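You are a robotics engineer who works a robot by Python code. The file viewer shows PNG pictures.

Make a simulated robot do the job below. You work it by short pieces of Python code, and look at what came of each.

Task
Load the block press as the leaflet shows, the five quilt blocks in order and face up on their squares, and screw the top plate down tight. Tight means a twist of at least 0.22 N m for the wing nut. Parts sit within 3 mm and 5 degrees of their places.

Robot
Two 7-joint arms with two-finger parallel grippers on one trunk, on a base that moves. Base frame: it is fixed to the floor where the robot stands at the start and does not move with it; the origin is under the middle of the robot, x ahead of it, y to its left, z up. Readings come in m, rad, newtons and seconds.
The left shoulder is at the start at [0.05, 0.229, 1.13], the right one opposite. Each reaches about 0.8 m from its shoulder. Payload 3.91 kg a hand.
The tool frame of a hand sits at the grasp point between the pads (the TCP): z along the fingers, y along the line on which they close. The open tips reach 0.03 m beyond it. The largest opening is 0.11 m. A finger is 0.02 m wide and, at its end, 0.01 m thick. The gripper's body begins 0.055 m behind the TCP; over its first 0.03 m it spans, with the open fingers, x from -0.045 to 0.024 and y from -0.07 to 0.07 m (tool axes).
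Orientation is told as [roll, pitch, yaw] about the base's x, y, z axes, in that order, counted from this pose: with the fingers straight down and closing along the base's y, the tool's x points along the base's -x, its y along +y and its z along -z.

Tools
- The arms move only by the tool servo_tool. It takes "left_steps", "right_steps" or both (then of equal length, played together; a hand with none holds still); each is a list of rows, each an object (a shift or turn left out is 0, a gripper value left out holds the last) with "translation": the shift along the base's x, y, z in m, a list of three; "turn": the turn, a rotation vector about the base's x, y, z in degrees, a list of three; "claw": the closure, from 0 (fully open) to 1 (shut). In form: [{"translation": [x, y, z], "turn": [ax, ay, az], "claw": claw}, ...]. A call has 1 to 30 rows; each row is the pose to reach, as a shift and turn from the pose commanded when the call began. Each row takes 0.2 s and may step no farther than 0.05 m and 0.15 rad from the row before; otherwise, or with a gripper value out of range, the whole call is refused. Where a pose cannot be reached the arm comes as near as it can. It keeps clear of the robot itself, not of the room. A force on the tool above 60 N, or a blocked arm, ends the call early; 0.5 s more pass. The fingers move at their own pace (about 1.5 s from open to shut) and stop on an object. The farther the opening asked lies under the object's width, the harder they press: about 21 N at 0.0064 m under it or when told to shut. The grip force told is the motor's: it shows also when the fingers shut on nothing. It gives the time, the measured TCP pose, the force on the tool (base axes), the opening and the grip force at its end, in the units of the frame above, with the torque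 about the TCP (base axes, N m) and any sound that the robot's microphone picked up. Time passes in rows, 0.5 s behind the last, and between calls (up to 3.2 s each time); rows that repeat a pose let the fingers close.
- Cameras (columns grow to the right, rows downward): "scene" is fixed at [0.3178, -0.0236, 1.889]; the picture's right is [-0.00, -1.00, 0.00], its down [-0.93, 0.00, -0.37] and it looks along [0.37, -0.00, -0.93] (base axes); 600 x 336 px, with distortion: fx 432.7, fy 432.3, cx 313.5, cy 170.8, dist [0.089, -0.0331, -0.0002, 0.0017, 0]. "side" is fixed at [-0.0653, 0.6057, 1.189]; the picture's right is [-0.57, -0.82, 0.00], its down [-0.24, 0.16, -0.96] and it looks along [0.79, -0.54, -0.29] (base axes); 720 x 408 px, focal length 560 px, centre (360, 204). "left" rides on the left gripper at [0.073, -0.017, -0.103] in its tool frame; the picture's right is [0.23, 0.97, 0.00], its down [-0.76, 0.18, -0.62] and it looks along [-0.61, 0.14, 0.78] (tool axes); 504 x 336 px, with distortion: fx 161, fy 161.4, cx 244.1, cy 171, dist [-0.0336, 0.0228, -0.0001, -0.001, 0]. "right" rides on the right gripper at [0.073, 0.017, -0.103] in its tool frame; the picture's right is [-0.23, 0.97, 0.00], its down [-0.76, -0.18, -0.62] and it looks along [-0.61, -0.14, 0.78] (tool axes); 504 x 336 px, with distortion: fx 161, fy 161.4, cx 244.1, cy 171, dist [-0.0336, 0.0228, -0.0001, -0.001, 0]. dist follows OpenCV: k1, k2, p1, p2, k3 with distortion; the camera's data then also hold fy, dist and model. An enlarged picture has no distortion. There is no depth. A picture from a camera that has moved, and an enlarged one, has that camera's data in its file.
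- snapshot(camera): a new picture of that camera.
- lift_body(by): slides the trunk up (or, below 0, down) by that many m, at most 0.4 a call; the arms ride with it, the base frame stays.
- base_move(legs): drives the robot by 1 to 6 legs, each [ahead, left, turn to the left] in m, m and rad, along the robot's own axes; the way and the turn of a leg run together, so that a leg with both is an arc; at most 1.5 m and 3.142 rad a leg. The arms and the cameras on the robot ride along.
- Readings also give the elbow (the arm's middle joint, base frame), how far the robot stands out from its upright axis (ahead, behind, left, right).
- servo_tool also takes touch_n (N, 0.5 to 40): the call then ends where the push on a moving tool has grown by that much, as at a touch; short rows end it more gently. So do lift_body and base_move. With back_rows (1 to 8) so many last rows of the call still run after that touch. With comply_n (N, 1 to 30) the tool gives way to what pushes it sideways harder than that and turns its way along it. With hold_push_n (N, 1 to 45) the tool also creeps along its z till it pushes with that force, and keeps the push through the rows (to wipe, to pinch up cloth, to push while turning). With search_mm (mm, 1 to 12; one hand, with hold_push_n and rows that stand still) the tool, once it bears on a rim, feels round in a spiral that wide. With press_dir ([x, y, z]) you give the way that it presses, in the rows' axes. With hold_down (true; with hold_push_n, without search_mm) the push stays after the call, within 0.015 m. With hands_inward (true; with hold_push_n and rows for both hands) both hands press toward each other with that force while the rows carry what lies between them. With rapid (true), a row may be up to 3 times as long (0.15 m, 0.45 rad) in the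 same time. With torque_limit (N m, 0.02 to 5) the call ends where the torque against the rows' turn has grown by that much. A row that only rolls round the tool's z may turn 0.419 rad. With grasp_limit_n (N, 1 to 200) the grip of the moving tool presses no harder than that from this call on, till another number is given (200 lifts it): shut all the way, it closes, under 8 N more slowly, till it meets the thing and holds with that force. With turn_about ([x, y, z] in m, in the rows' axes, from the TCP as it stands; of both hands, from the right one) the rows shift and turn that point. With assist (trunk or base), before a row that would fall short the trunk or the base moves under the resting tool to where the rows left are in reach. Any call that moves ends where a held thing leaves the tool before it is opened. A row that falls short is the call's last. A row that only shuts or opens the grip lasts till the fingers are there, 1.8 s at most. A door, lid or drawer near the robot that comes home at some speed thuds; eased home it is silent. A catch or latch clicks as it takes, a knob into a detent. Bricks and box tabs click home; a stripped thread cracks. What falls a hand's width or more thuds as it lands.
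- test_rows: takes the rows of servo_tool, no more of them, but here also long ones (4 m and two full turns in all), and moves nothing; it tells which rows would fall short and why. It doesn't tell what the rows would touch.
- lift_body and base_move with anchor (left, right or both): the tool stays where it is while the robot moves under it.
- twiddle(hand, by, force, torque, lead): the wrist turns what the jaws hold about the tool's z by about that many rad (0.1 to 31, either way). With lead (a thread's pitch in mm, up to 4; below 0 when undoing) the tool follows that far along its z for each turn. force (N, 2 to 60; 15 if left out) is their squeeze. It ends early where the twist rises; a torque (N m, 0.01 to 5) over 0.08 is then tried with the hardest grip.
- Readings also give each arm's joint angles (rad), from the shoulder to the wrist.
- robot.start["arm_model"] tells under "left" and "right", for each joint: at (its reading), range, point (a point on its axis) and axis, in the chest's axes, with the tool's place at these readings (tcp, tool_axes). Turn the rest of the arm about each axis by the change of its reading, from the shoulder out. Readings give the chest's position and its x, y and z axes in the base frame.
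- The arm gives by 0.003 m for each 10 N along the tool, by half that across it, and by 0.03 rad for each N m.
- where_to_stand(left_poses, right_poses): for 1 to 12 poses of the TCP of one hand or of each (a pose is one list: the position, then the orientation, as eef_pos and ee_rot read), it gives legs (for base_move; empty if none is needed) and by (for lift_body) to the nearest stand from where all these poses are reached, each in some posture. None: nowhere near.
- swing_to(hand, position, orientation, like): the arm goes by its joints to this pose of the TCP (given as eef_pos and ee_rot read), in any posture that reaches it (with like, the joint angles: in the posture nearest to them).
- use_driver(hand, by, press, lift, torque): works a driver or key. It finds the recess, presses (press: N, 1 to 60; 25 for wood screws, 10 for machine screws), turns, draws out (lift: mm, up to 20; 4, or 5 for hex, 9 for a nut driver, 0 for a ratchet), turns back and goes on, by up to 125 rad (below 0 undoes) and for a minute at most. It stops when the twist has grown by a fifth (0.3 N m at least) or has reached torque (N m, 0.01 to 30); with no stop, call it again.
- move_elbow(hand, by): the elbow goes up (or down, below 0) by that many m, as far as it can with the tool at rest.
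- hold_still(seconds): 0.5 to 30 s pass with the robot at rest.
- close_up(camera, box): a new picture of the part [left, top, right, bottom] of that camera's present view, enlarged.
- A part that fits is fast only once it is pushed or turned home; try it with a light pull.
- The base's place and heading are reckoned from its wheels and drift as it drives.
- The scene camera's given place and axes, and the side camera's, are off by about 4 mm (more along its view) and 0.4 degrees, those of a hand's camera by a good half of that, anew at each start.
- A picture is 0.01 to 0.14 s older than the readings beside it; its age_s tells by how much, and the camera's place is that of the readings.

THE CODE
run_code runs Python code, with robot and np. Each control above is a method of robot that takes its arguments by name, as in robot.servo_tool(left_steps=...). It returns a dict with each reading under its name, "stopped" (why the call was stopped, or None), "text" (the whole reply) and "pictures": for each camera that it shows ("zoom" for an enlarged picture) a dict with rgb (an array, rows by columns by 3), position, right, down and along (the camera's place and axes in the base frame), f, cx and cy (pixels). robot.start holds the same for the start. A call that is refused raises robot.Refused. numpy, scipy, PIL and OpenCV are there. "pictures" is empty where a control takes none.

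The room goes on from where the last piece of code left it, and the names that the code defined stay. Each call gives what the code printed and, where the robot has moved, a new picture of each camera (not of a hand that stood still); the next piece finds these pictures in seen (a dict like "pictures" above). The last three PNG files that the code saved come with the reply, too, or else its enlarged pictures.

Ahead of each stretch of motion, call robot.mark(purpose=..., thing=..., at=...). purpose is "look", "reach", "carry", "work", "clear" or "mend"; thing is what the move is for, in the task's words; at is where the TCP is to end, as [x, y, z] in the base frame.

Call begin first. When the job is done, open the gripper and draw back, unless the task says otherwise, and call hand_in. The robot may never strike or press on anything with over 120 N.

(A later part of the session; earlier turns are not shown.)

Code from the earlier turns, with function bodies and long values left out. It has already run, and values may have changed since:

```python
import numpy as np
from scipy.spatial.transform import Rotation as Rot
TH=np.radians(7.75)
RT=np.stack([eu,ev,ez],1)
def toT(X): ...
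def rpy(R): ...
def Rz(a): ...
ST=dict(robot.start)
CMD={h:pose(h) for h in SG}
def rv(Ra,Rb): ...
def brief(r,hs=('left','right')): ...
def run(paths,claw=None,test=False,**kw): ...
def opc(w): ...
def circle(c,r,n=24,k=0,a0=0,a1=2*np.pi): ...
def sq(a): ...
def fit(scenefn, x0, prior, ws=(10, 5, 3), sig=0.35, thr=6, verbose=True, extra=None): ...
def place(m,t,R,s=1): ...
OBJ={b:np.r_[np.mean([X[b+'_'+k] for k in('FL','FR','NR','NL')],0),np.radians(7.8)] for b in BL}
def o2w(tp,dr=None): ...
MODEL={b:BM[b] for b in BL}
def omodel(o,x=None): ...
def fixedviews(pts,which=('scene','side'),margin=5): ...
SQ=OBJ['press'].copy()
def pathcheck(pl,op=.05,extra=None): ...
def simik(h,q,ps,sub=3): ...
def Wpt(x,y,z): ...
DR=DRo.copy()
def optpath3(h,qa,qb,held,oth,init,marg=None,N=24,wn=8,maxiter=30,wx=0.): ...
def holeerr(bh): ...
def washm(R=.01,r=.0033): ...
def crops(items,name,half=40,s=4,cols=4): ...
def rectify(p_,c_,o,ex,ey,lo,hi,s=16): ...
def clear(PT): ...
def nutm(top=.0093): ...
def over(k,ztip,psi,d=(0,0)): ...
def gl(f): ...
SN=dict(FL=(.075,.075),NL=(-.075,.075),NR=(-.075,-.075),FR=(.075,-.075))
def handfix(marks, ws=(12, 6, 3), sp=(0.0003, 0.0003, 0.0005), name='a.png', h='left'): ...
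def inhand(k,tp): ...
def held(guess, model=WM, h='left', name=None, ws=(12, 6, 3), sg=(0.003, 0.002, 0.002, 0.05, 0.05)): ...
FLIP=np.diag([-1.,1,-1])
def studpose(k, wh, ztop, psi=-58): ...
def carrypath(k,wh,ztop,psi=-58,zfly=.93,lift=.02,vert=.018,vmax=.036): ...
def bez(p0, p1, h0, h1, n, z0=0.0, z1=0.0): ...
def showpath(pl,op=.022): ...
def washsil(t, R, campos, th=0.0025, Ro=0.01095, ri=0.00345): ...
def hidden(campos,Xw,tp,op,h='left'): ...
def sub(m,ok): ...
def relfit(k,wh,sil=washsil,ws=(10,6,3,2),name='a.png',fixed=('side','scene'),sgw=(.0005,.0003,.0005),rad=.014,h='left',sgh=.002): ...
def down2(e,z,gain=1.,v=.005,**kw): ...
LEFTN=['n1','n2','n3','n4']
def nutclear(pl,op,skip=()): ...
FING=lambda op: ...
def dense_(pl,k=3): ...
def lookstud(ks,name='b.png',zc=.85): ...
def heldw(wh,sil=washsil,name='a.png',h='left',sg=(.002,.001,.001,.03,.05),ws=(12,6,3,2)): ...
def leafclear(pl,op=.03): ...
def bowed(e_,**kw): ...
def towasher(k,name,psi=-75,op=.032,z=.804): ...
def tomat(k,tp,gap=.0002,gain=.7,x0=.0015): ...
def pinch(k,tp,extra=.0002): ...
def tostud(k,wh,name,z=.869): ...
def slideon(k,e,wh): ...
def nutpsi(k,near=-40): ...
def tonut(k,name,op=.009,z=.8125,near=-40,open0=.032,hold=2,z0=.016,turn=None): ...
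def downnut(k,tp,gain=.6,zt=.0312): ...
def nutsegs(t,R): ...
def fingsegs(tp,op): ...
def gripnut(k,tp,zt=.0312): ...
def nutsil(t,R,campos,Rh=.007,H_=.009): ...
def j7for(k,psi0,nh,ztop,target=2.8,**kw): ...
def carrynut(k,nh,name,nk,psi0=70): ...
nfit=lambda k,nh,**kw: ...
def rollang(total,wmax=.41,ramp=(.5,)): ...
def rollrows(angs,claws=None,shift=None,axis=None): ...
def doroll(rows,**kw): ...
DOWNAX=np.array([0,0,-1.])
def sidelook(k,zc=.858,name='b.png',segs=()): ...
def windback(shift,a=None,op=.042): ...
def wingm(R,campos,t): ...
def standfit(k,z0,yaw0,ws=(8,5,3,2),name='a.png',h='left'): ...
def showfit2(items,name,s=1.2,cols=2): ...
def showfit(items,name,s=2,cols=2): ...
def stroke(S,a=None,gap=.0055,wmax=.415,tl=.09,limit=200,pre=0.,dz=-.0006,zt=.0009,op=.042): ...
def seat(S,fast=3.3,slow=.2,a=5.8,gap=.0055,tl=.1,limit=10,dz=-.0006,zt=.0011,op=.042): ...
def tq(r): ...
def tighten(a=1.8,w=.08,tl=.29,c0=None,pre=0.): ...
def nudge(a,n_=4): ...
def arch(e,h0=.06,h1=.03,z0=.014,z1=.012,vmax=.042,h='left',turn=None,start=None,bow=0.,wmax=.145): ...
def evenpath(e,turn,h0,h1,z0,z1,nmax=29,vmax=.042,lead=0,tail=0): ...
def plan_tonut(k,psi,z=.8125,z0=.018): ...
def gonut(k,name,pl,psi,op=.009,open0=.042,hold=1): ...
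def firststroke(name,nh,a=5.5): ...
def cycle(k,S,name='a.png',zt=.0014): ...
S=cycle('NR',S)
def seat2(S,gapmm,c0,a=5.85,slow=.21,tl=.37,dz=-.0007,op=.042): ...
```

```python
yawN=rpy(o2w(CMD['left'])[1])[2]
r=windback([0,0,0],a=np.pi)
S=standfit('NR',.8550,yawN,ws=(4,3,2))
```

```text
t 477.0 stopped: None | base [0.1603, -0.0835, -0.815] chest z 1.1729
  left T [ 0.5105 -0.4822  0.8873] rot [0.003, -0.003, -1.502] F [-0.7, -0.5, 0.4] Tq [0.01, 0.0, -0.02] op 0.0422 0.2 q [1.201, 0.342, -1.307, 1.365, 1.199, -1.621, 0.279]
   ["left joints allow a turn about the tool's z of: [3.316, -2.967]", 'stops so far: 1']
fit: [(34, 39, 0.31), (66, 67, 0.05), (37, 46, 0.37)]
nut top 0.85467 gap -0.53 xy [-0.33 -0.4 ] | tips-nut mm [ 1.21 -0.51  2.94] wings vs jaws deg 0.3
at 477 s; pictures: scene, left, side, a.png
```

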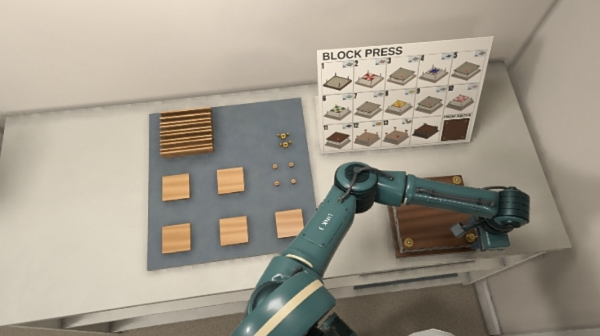

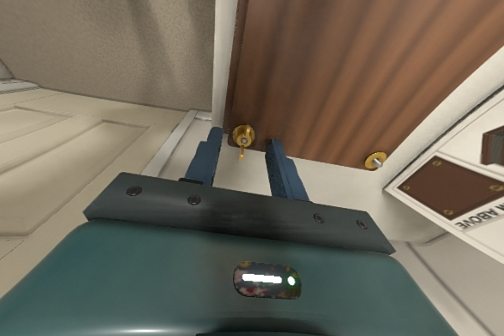

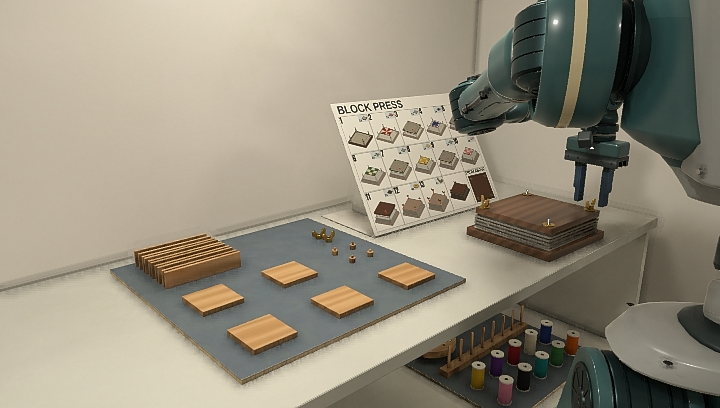

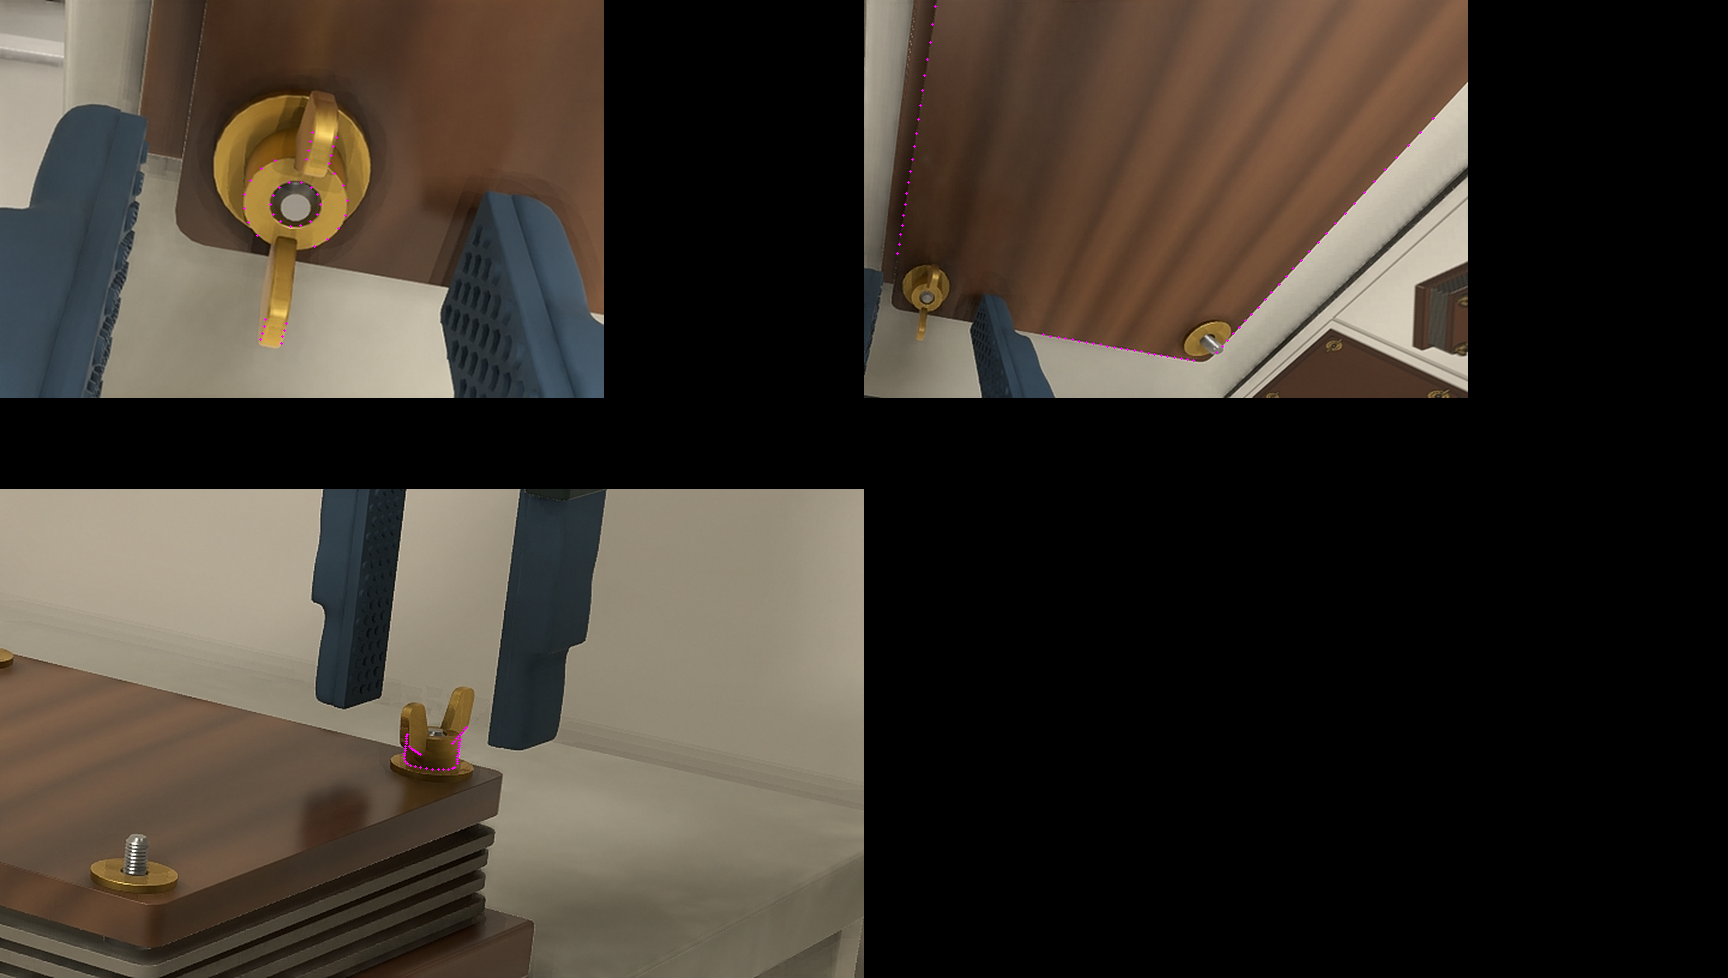

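```python
r=tighten(a=2.05,w=.15,tl=.45,c0=[-.0006,.00025,-.0003])
```

```text
t 482.7 stopped: None | base [0.1603, -0.0836, -0.815] chest z 1.1695
  left T [ 0.5081 -0.4814  0.8882] rot [-0.002, -0.006, 2.74] F [0.0, 1.0, -0.3] Tq [-0.01, 0.0, 0.31] op 0.0025 21.0 q [1.299, 0.354, -1.449, 1.358, 1.321, -1.545, -1.737]
   ["left joints allow a turn about the tool's z of: [1.222, -5.061]", 'stops so far: 1']
   Tz 0.31 F [0.0, 1.0, -0.3] op 0.0025 grip 21.0 | []
turned 2.046
at 483 s; pictures: scene, left, side
```

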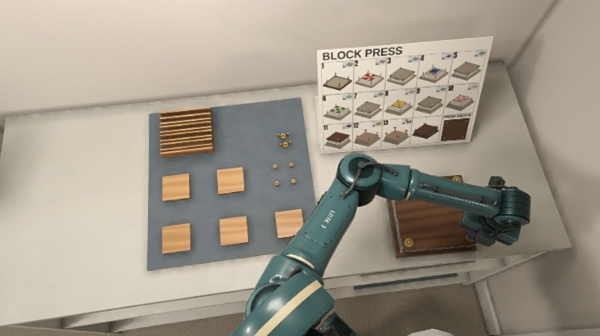

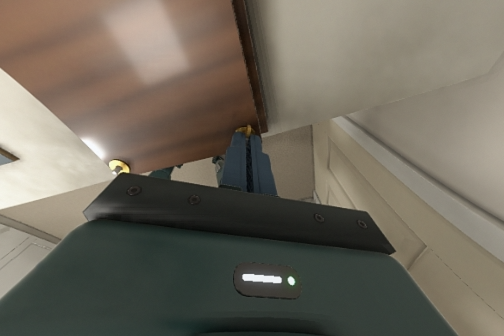

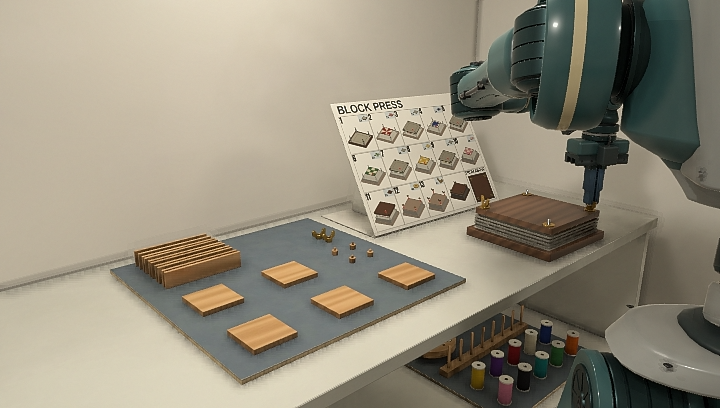

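```python
psi2=nutpsi('n2',276)
def plan_tonut(k,psi,z=.8125,z0=.018,h0=.035,h1=.09):
    a0=np.degrees(rpy(RT.T@o2w(CMD['left'])[1])[2]);e_=over(k,z,psi);w=rv(Rz(np.radians(psi-a0)).T@e_[1],CMD['left'][1]);turn=w+[0,0,np.radians(psi-a0)]
    return evenpath(e_,turn,h0,h1,z0,.012,tail=2)
pl=plan_tonut('n2',psi2);print(psi2,len(pl['left']),leafclear(pl),simik('left',ST['left_joint angles'],pl['left'],2)[-1].round(2))
for x in pl['left']: print((toT(o2w(x)[0])-[0,0,.03]).round(3),np.degrees(rpy(RT.T@o2w(x)[1])[2]).round(0))
pathcheck(pl,.042);nutclear(dense_(pl),.009,skip=['n2']);print(run(pl,test=True)['text'])
```

```text
276.25 22 0.030791561613521114 [ 0.99  1.46 -1.37  1.34  1.6  -1.19 -0.65]
[ 0.516 -0.48   0.863] 153.0
[ 0.516 -0.48   0.875] 159.0
[ 0.519 -0.469  0.885] 166.0
[ 0.525 -0.452  0.889] 173.0
[ 0.533 -0.432  0.893] 179.0
[ 0.544 -0.408  0.895] -174.0
[ 0.557 -0.383  0.897] -167.0
[ 0.572 -0.355  0.898] -161.0
[ 0.591 -0.326  0.899] -154.0
[ 0.612 -0.296  0.898] -147.0
[ 0.635 -0.265  0.897] -141.0
[ 0.66  -0.235  0.894] -134.0
[ 0.687 -0.205  0.891] -127.0
[ 0.715 -0.176  0.887] -121.0
[ 0.743 -0.148  0.881] -114.0
[ 0.771 -0.123  0.875] -107.0
[ 0.797 -0.101  0.867] -100.0
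[ 0.82  -0.082  0.857] -94.0
[ 0.837 -0.067  0.845] -87.0
[ 0.846 -0.06   0.83 ] -84.0
[ 0.847 -0.059  0.818] -84.0
[ 0.847 -0.059  0.812] -84.0
left {'rack': 0.136, 'leaf': 0.031, 'table': 0.009, 'studs': 0.0, 'wall': 0.124}
nuts {'n1': 0.0114}
test: every row is in reach
every row is in reach
at 483 s; pictures: scene, side
```

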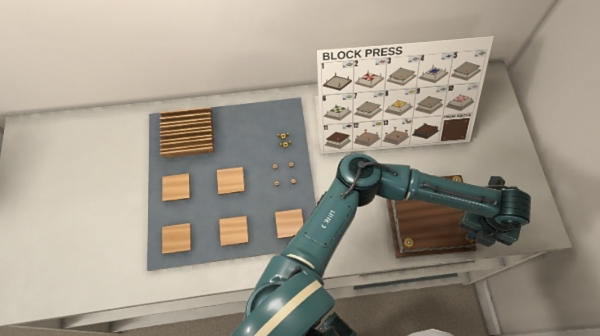

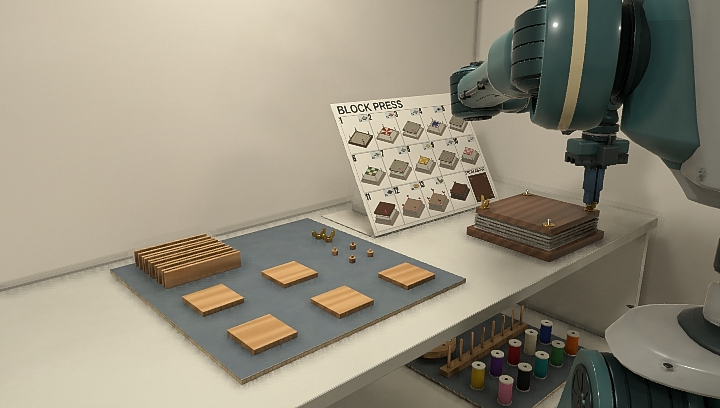

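```python
def evenpath(e,turn,h0,h1,z0,z1,nmax=29,vmax=.042,lead=0,tail=0,want=.045):
    t,R=CMD['left'];A=np.linalg.norm(turn);an=rollang(A,.147,(.5,)) if A>.05 else np.array([A])
    d=(e[0]-t)[:2];nrm=np.r_[-d[1],d[0],0]/np.linalg.norm(d)
    if (Rz(DR[2]-TH)@nrm)[0]>0: nrm=-nrm
    best=None
    for bow in(0,.01,.02,.03,.04,.05,.06,.07,.08):
        bv=nrm*bow
        for n in range(max(6,len(an)+lead+tail),nmax+1):
            Pn,fr=bez(t,e[0],h0,h1,n,z0,z1);Pn=Pn+np.outer(4*fr*(1-fr),bv)
            if np.linalg.norm(np.diff(np.r_[[t],Pn],axis=0),axis=1).max()<=vmax: break
        else: raise RuntimeError('too long %d'%len(an))
        m_=n-lead-tail;w=np.ones(m_)
        if m_>3: w[0]=w[-1]=.5
        f=np.r_[np.zeros(lead),np.cumsum(w)/w.sum(),np.ones(tail)]
        pl={'left':[(p_,Rot.from_rotvec(f_*turn).as_matrix()@R) for p_,f_ in zip(Pn,f)]};lc=leafclear(pl)
        if best is None or lc>best[0]+.002: best=(lc,bow,pl)
        if lc>want: break
    print('leaf clearance, bow',round(best[0],3),best[1]);return best[2]
pl=plan_tonut('n2',psi2);print(len(pl['left']))
for x in pl['left']: print((toT(o2w(x)[0])-[0,0,.03]).round(3),np.degrees(rpy(RT.T@o2w(x)[1])[2]).round(0),round(leafclear({'left':[x]}),3))
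```

```text
leaf clearance, bow 0.041 0.08
21
[ 0.516 -0.48   0.864] 153.0 0.235
[ 0.516 -0.48   0.877] 160.0 0.242
[ 0.518 -0.461  0.885] 167.0 0.246
[ 0.523 -0.435  0.89 ] 174.0 0.249
[ 0.53  -0.405  0.894] -179.0 0.249
[ 0.539 -0.371  0.896] -172.0 0.243
[ 0.552 -0.336  0.898] -165.0 0.236
[ 0.568 -0.301  0.899] -158.0 0.227
[ 0.587 -0.266  0.898] -151.0 0.216
[ 0.61  -0.232  0.897] -144.0 0.203
[ 0.635 -0.2    0.896] -137.0 0.184
[ 0.663 -0.171  0.893] -130.0 0.158
[ 0.694 -0.145  0.889] -123.0 0.13
[ 0.725 -0.122  0.883] -116.0 0.104
[ 0.756 -0.102  0.877] -108.0 0.082
[ 0.786 -0.086  0.869] -101.0 0.057
[ 0.813 -0.074  0.859] -94.0 0.041
[ 0.834 -0.064  0.846] -87.0 0.052
[ 0.846 -0.06   0.832] -84.0 0.057
[ 0.847 -0.059  0.819] -84.0 0.056
[ 0.847 -0.059  0.812] -84.0 0.056
at 483 s; pictures: none, as the robot has not moved
```

```python
gonut('n2','third wing nut',pl,psi2)
tp=handfix([['n2'],['n1'],['pA','pB','pC','pD']],ws=(14,8,4,3),sp=(.0005,)*3)
print(inhand('n2',tp)*1000)
```

```text
left {'rack': 0.136, 'leaf': 0.041, 'table': 0.009, 'studs': 0.0, 'wall': 0.124}
nuts {'n1': 0.0114}
test: every row is in reach
t 488.1 stopped: None | base [0.1603, -0.0835, -0.815] chest z 1.1695
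  left T [ 0.8454 -0.0613  0.8413] rot [0.004, -0.007, -1.338] F [0.5, -0.6, 0.1] Tq [0.0, -0.01, 0.02] op 0.0092 0.1 q [0.948, 1.463, -1.33, 1.332, 1.6, -1.183, -0.67]
   ["left joints allow a turn about the tool's z of: [2.269, -3.665]", 'stops so far: 1']
fit: [(8, 8, 0.45), (3, 3, 0.27), (14, 16, 0.75), (10, 16, 0.48), (12, 16, 0.53), (10, 16, 0.79)]
drift step mm/mrad [-0.1 -0.  -0.5] hand [array([-0.1, -0. ,  0.1, -0.1, -0.2, -2.8])] base [  0.1523  -0.1045 -54.1646]
hand [ 0.8504 -0.058   0.8418] [  0.21  -0.31 -84.34]
[-0.7983 -3.4817 44.9894]
at 488 s; pictures: scene, left, side, a.png
```

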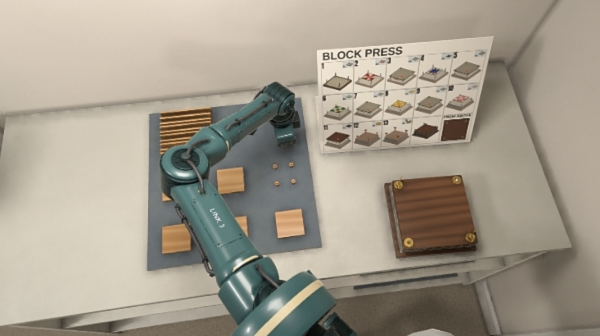

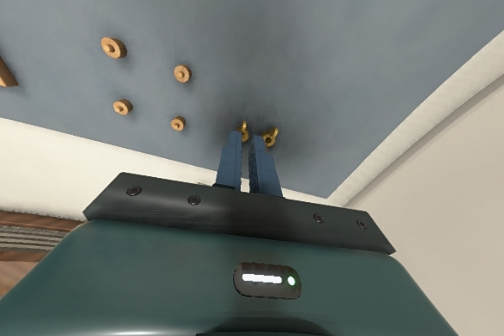

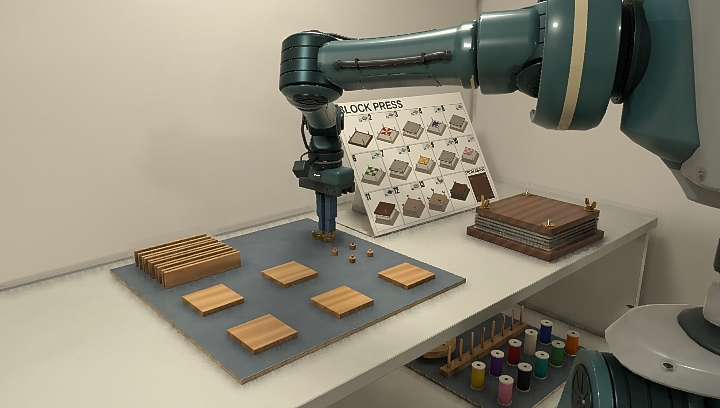

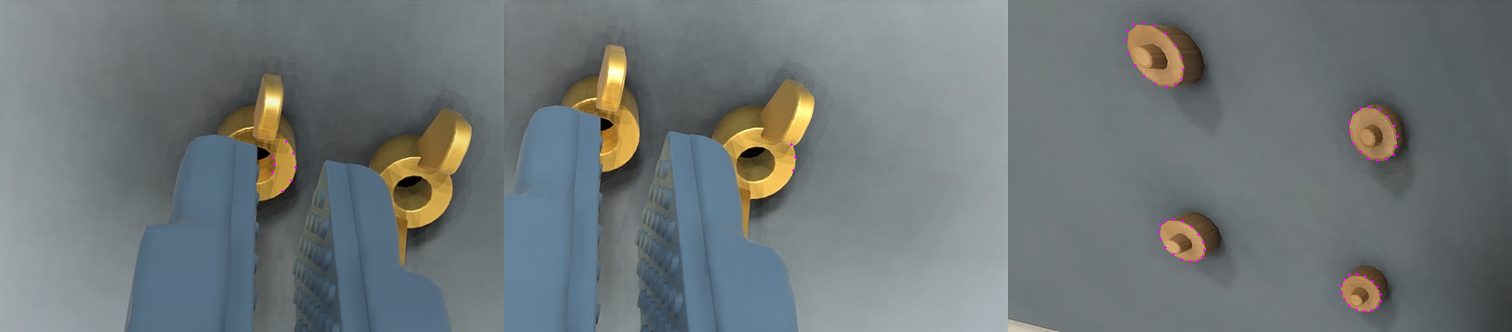

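```python
def downnut(k,tp,gain=.6,zt=.0315):
    d=inhand(k,tp);t,R=CMD['left'];dz=d[2]-zt;lat=gain*(R@np.r_[d[0],d[1],0]);lat[2]=0
    ps=[(t+lat+[0,0,-dz*f],R) for f in(.1,.35,.62,.85,1.)]
    r=run({'left':ps},touch_n=4);brief(r,['left']);return r
r=downnut('n2',tp,gain=.62)
tp=handfix([['n2'],['n1'],['pA','pB','pC','pD']],ws=(10,6,4,3),sp=(.0001,)*3)
print(inhand('n2',tp)*1000)
```

```text
t 489.5 stopped: None | base [0.1603, -0.0835, -0.815] chest z 1.1695
  left T [ 0.842  -0.0624  0.8289] rot [0.004, -0.007, -1.338] F [1.3, -0.1, 0.4] Tq [-0.04, 0.01, 0.02] op 0.0092 0.0 q [0.925, 1.452, -1.34, 1.33, 1.599, -1.148, -0.661]
   ["left joints allow a turn about the tool's z of: [2.269, -3.665]", 'stops so far: 1']
fit: [(7, 7, 0.09), (11, 11, 0.16), (15, 16, 0.77), (10, 16, 0.5), (12, 15, 0.39), (9, 16, 0.85)]
drift step mm/mrad [ 0.  0. -0.] hand [array([ 0.5,  0.2,  0.7,  0.4, -0.3, -3.1])] base [  0.1523  -0.1045 -54.1657]
hand [ 0.847  -0.0585  0.8296] [  0.27  -0.34 -84.36]
[-0.6813 -0.0083 32.8207]
at 490 s; pictures: scene, left, side, a.png
```

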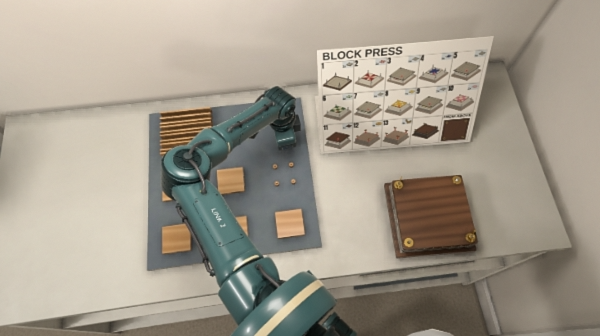

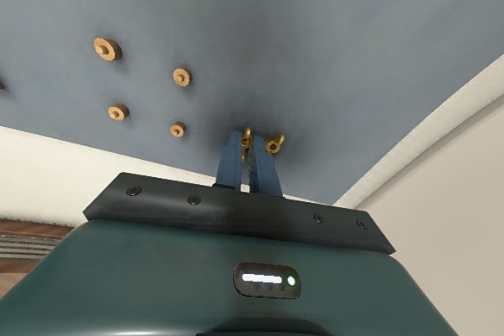

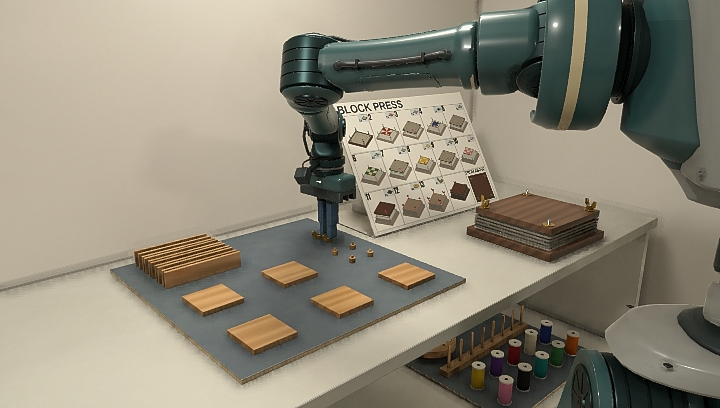

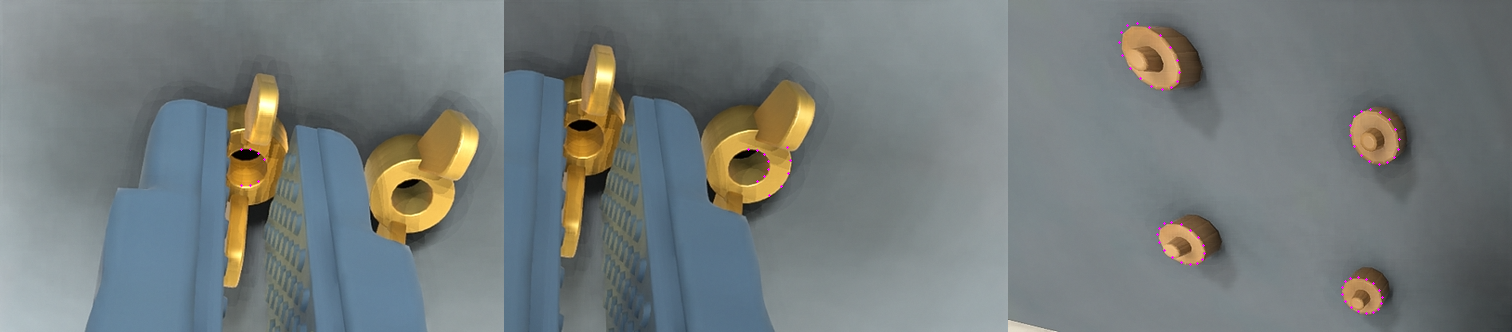

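```python
r=gripnut('n2',tp,zt=.0314)
tp=handfix([['n1'],['pA','pB','pC','pD']],ws=(6,4,3),sp=(.0001,)*3,name=None);d=inhand('n2',tp);print(d*1000)
def pressfit(name='b.png'):
    PMo=omodel('plate');c0=Wpt(0,0,.8437);V_=fixedviews([Wpt(x,y,.8437) for x,y in sq(.1)])
    def sc_(x):
        R=Rz(x[2]);m=((PMo[0]-c0)@R.T+c0+np.r_[Rz(SQ[3])[:2,:2]@x[:2],x[3]],PMo[1]@R.T,PMo[2]);return [(p_,c_,*m) for p_,c_ in V_]
    sg=np.array([.003,.003,.03,.0005]);x,sd=fit(sc_,np.zeros(4),lambda x:x/sg,ws=(8,5,3,2),sig=.5,thr=3)
    print('plate shift mm',(x[:2]*1000).round(2),'turn deg',np.degrees(x[2]).round(2),'dz',round(x[3]*1000,2));showfit(sc_(x),name,1.3,2);return x
x=pressfit()
```

```text
t 490.7 stopped: None | base [0.1603, -0.0835, -0.815] chest z 1.1729
  left T [ 0.8421 -0.0627  0.8275] rot [0.006, -0.005, -1.338] F [-0.4, 0.8, 0.1] Tq [0.0, 0.01, -0.01] op 0.0023 12.5 q [0.984, 1.447, -1.419, 1.326, 1.607, -1.131, -0.658]
   ["left joints allow a turn about the tool's z of: [2.269, -3.665]", 'stops so far: 1']
fit: [(21, 21, 0.33), (14, 16, 0.64), (11, 16, 0.54), (12, 16, 0.72), (11, 16, 0.78)]
drift step mm/mrad [-0. -0. -0.] hand [array([-0. , -0.1, -0.3,  0.2,  0.8, -2. ])] base [  0.1523  -0.1045 -54.1667]
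hand [ 0.8462 -0.0593  0.8275] [  0.28  -0.26 -84.31]
[ 0.0221  0.8532 30.6968]
fit: [(136, 141, 0.1), (150, 155, 0.11)]
plate shift mm [-0.69  0.69] turn deg -0.23 dz 0.0
at 491 s; pictures: scene, left, side, b.png
```

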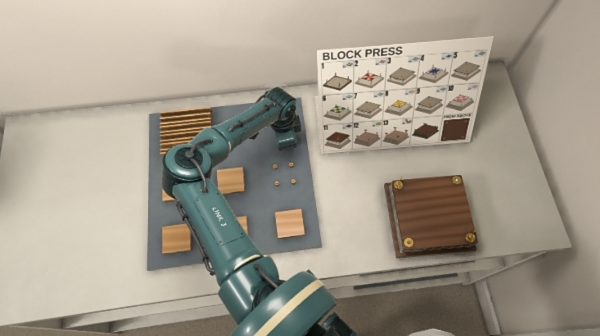

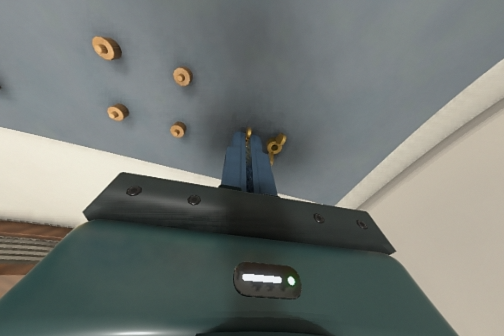

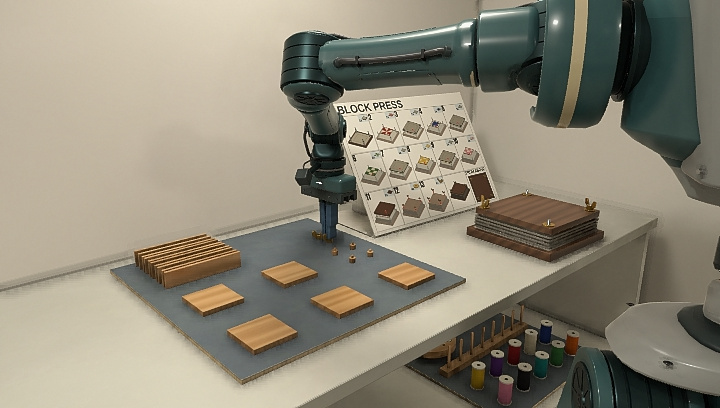

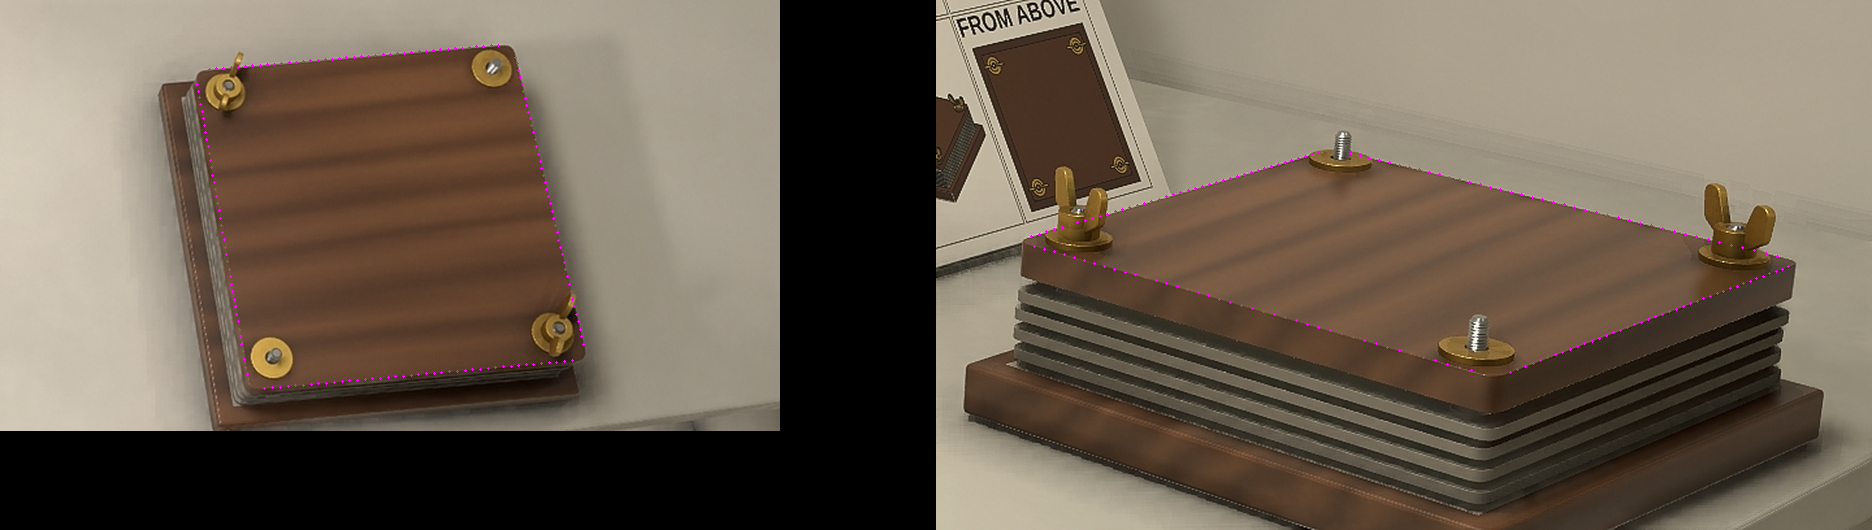

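```python
print(list(MODEL.keys()),OBJ['plate'],SQ)
its=[]
for k in ['FR','NL']:
    for p_,c_ in fixedviews([Wpt(*SN[k],.85)]): its.append((p_,c_,*place(circle([0,0,0],.002,12),Wpt(*SN[k],.8556),np.eye(3))))
crops(its,'b.png',40,6,4)
```

```text
['red', 'blu', 'grn', 'yel', 'pnk', 'press', 'board', 'b4', 'tedge', 'tpR', 'plate', 'w1', 'w2', 'w3', 'w4', 'n1', 'n2', 'n3', 'n4', 'pA', 'pB', 'pC', 'pD'] [ 0.643  -0.3245  0.8437  0.0988] [ 0.6436 -0.3239  0.8     0.0991]
at 491 s; pictures: b.png
```

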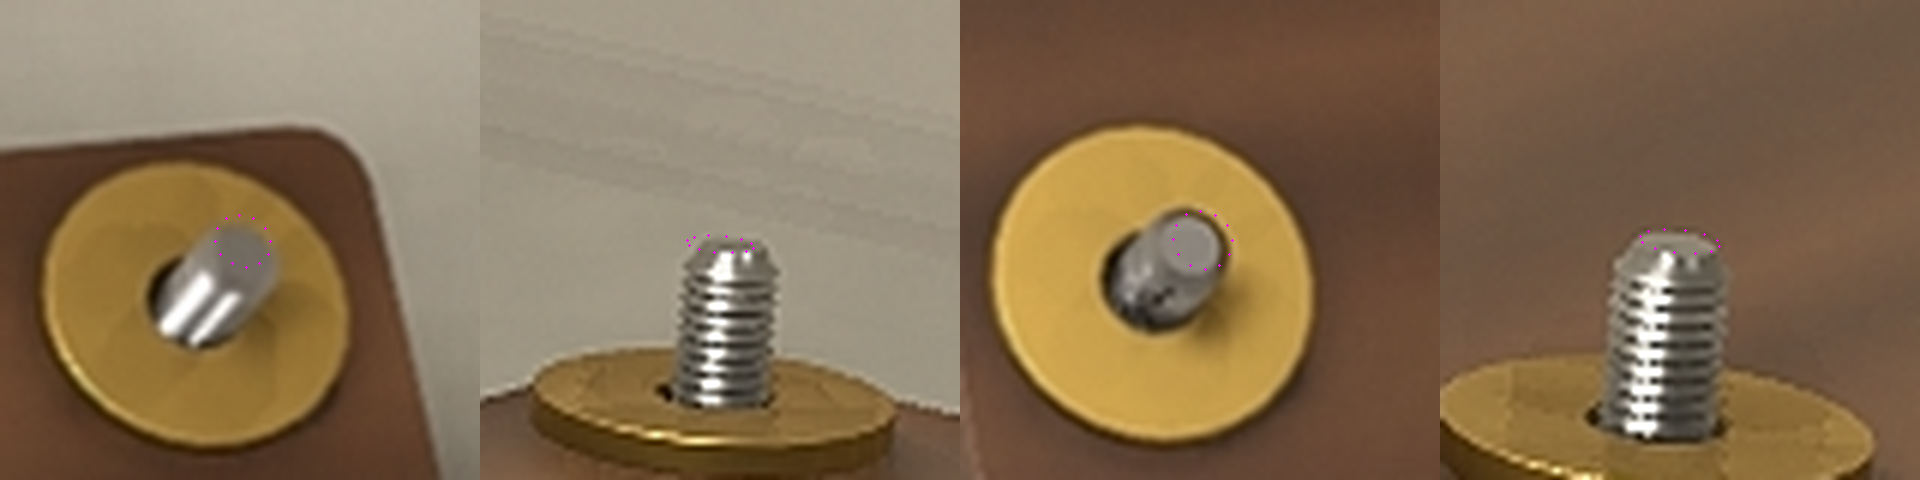

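```python
def movepress(x):
    global SQ
    dv=Rz(SQ[3])[:2,:2]@x[:2];c0=np.array(SQ[:2]);R2=Rz(x[2])[:2,:2]
    OBJ['plate']=np.r_[R2@(OBJ['plate'][:2]-c0)+c0+dv,OBJ['plate'][2],OBJ['plate'][3]+x[2]]
    SQ=np.r_[c0+dv,SQ[2],SQ[3]+x[2]]
SQ0=np.array(SQ);movepress(x)
x=pressfit(name='a.png')
its=[]
for k in ['FR','NL']:
    for p_,c_ in fixedviews([Wpt(*SN[k],.85)]): its.append((p_,c_,*place(circle([0,0,0],.002,12),Wpt(*SN[k],.8556),np.eye(3))))
crops(its,'b.png',40,6,4)
```

```text
fit: [(142, 151, 0.12), (148, 152, 0.12)]
plate shift mm [0.01 0.04] turn deg -0.0 dz 0.01
at 491 s; pictures: a.png, b.png
```

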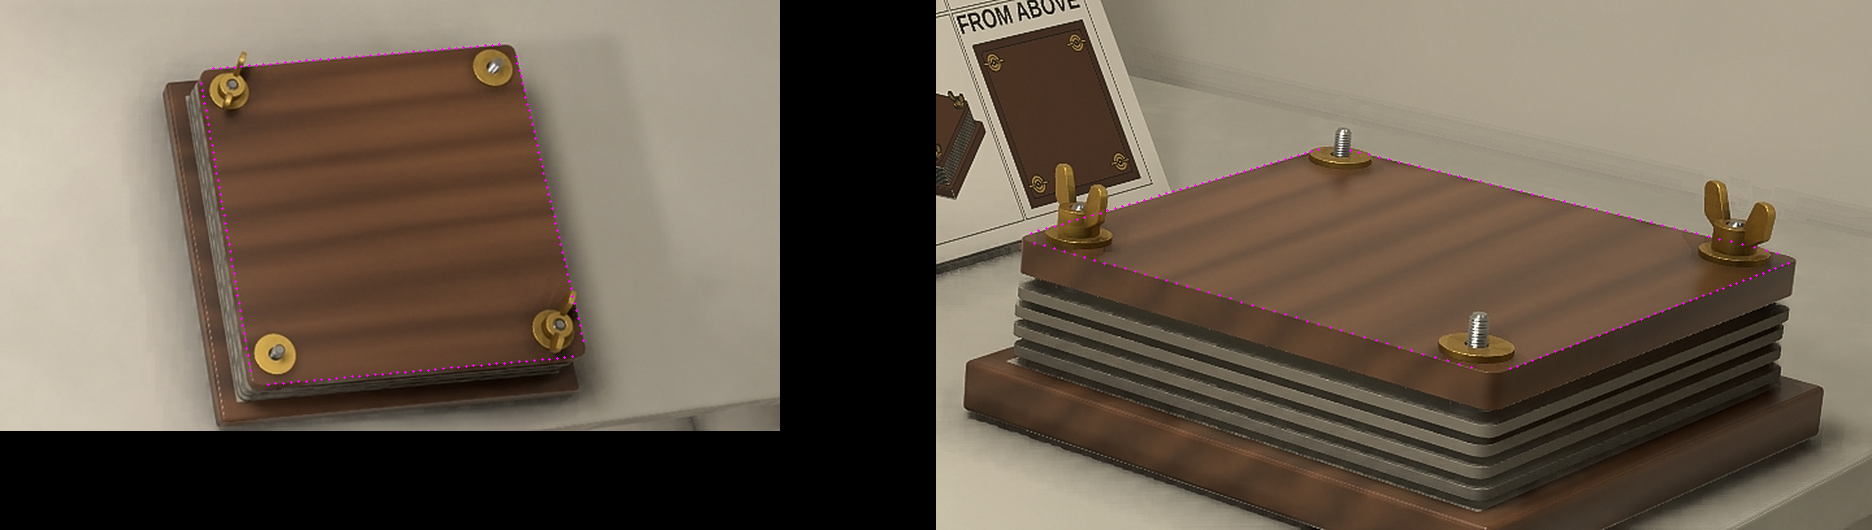

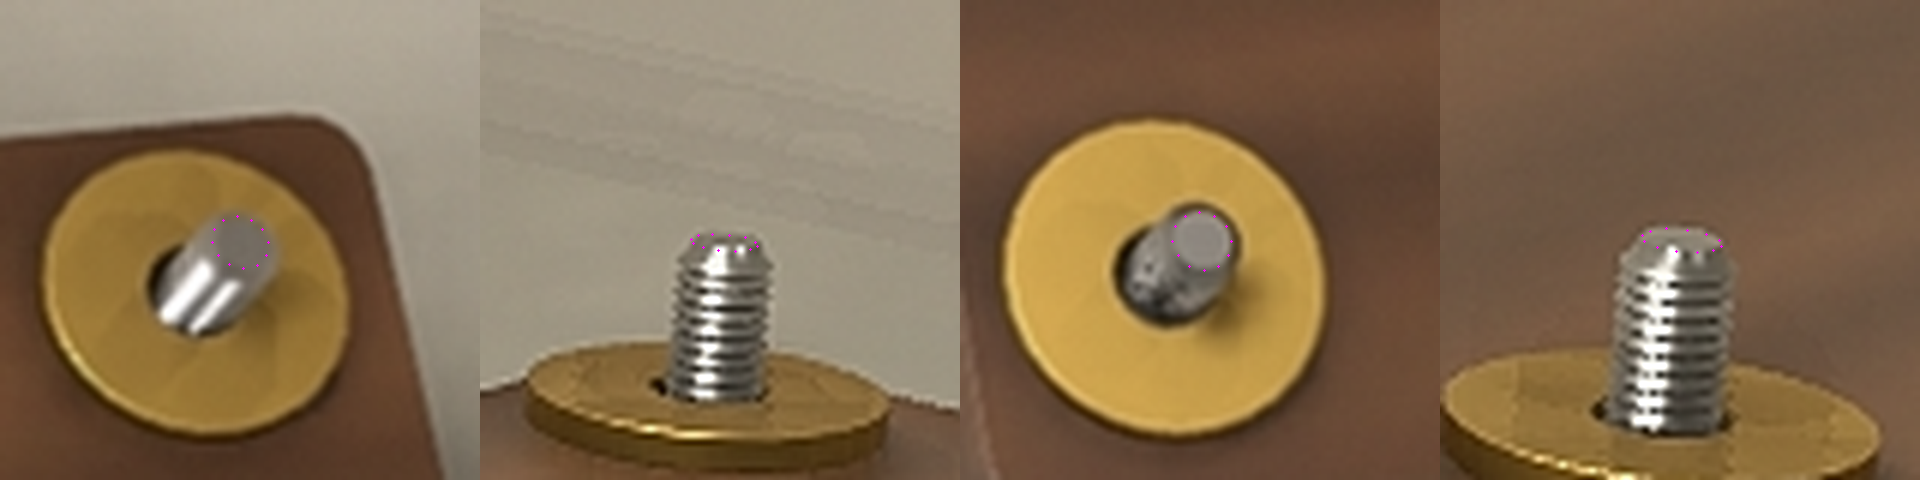

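```python
def plan_carry(k,nh,psi0,ztop=.8746,target=2.8,h0=.11,h1=.035):
    psi=psi0
    for _ in range(3):
        e_=studpose(k,nh,ztop,psi);a0=rpy(Rz(SQ[3]).T@o2w(CMD['left'])[1])[2]
        w=rv(Rz(np.radians(psi)-a0).T@e_[1],CMD['left'][1]);turn=w+[0,0,np.radians(psi)-a0]
        pl=evenpath(e_,turn,h0,h1,.024,.012,lead=2,tail=1);q=simik('left',ST['left_joint angles'],pl['left'],2)[-1];used=psi;psi+=np.degrees(target-q[6])
    print('psi',round(used,1),q.round(2),len(pl['left']));return pl,used
nh=(np.array([0.,0,.0309]),FLIP);nh0=nh
pl,psi=plan_carry('FR',nh,55)
for x_ in pl['left']:
    T_=o2w(x_);print(toT(T_[0]+T_[1]@(nh[0]+[0,0,.009])).round(3),np.degrees(rpy(RT.T@T_[1])[2]).round(0),round(leafclear({'left':[x_]}),3))
pathcheck(pl,.003);print(run(pl,test=True)['text'])
e_=pl['left'][-1];print('sweep',min(leafclear({'left':[(e_[0]-[0,0,.02],Rz(a)@e_[1])]},.042) for a in np.arange(0,6.28,.2)))
```

```text
leaf clearance, bow 0.049 0.02
leaf clearance, bow 0.047 0.01
leaf clearance, bow 0.047 0.01
psi 79.9 [ 1.31  0.37 -1.28  0.91  1.26 -1.57  2.8 ] 24
[ 0.846 -0.059  0.792] -84.0 0.055
[ 0.846 -0.059  0.802] -84.0 0.056
[ 0.846 -0.06   0.815] -80.0 0.058
[ 0.844 -0.064  0.831] -72.0 0.059
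[ 0.838 -0.076  0.847] -64.0 0.056
[ 0.829 -0.094  0.859] -56.0 0.052
[ 0.818 -0.115  0.87 ] -48.0 0.05
[ 0.806 -0.139  0.878] -40.0 0.047
[ 0.793 -0.165  0.885] -32.0 0.052
[ 0.78  -0.192  0.89 ] -24.0 0.067
[ 0.767 -0.221  0.895] -16.0 0.083
[ 0.754 -0.251  0.898] -7.0 0.098
[ 0.741 -0.28   0.9  ] 1.0 0.11
[ 0.729 -0.31   0.901] 9.0 0.117
[ 0.718 -0.338  0.901] 17.0 0.123
[ 0.707 -0.366  0.901] 25.0 0.128
[ 0.697 -0.392  0.899] 33.0 0.13
[ 0.688 -0.417  0.897] 41.0 0.133
[ 0.681 -0.439  0.895] 49.0 0.136
[ 0.674 -0.458  0.891] 57.0 0.139
[ 0.669 -0.474  0.887] 65.0 0.142
[ 0.665 -0.484  0.879] 74.0 0.143
[ 0.665 -0.485  0.87 ] 78.0 0.14
[ 0.665 -0.485  0.866] 78.0 0.138
left {'rack': 0.128, 'leaf': 0.048, 'table': 0.0, 'studs': 0.008, 'wall': 0.121}
test: every row is in reach
every row is in reach
sweep 0.10145686590564172
at 491 s; pictures: scene, side
```

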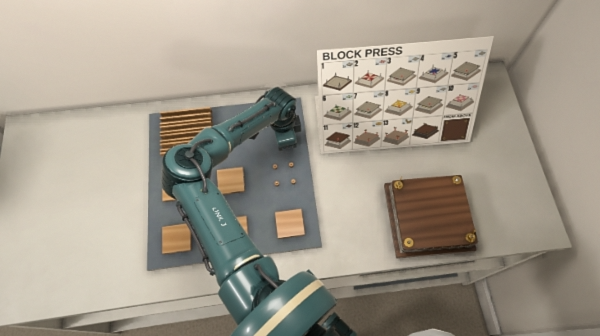

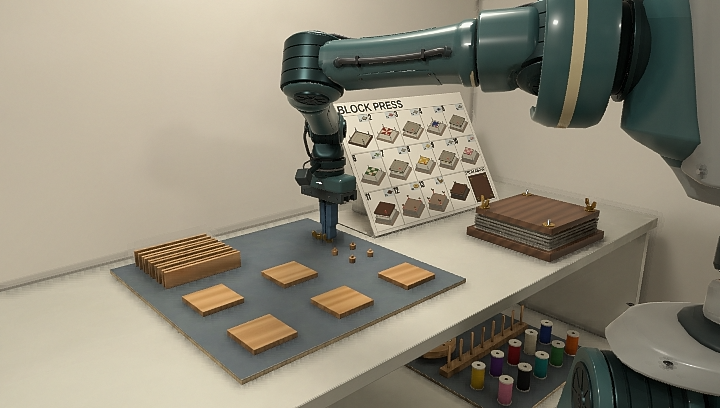

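```python
def docarry(k,nh,name,nk,pl,psi):
    if nk in LEFTN: LEFTN.remove(nk)
    lo={'left':[(p_+[0,0,-.011],R_t) for p_,R_t in dense_(pl)['left'][8:]]};assert nutclear(lo,.003)>.004
    robot.mark(purpose='carry',thing=name,at=list(map(float,studpose(k,nh,.8636,psi)[0])))
    r=run(pl);brief(r,['left']);assert not r['stopped'] and r['left_opening']>.0012
docarry('FR',nh,'third wing nut','n2',pl,psi)
e,nh,T=nfit('FR',nh0,ws=(12,8,5,3,2),sgw=(.0005,.0001,.0004))
```

```text
nuts {'n1': 0.0152}
t 495.9 stopped: None | base [0.1603, -0.0835, -0.815] chest z 1.173
  left T [ 0.6591 -0.4894  0.9051] rot [0.006, 0.0, 1.489] F [-0.6, 1.0, -0.1] Tq [-0.01, 0.05, -0.01] op 0.0026 12.6 q [1.309, 0.37, -1.279, 0.909, 1.267, -1.574, 2.808]
   ["left joints allow a turn about the tool's z of: [5.76, -0.175]", 'stops so far: 1']
fit: [(6, 7, 0.16), (14, 15, 0.25), (52, 53, 0.11), (30, 31, 0.2)]
hand delta [-0.6  0.5  0.1  3.3  0.3 -5.1] in hand [-0.41 -0.03 30.68] | off stud mm [-0.81 -0.56] z 0.8753 tilt [ 0.45 -0.18 79.83]
at 496 s; pictures: scene, left, side, a.png
```

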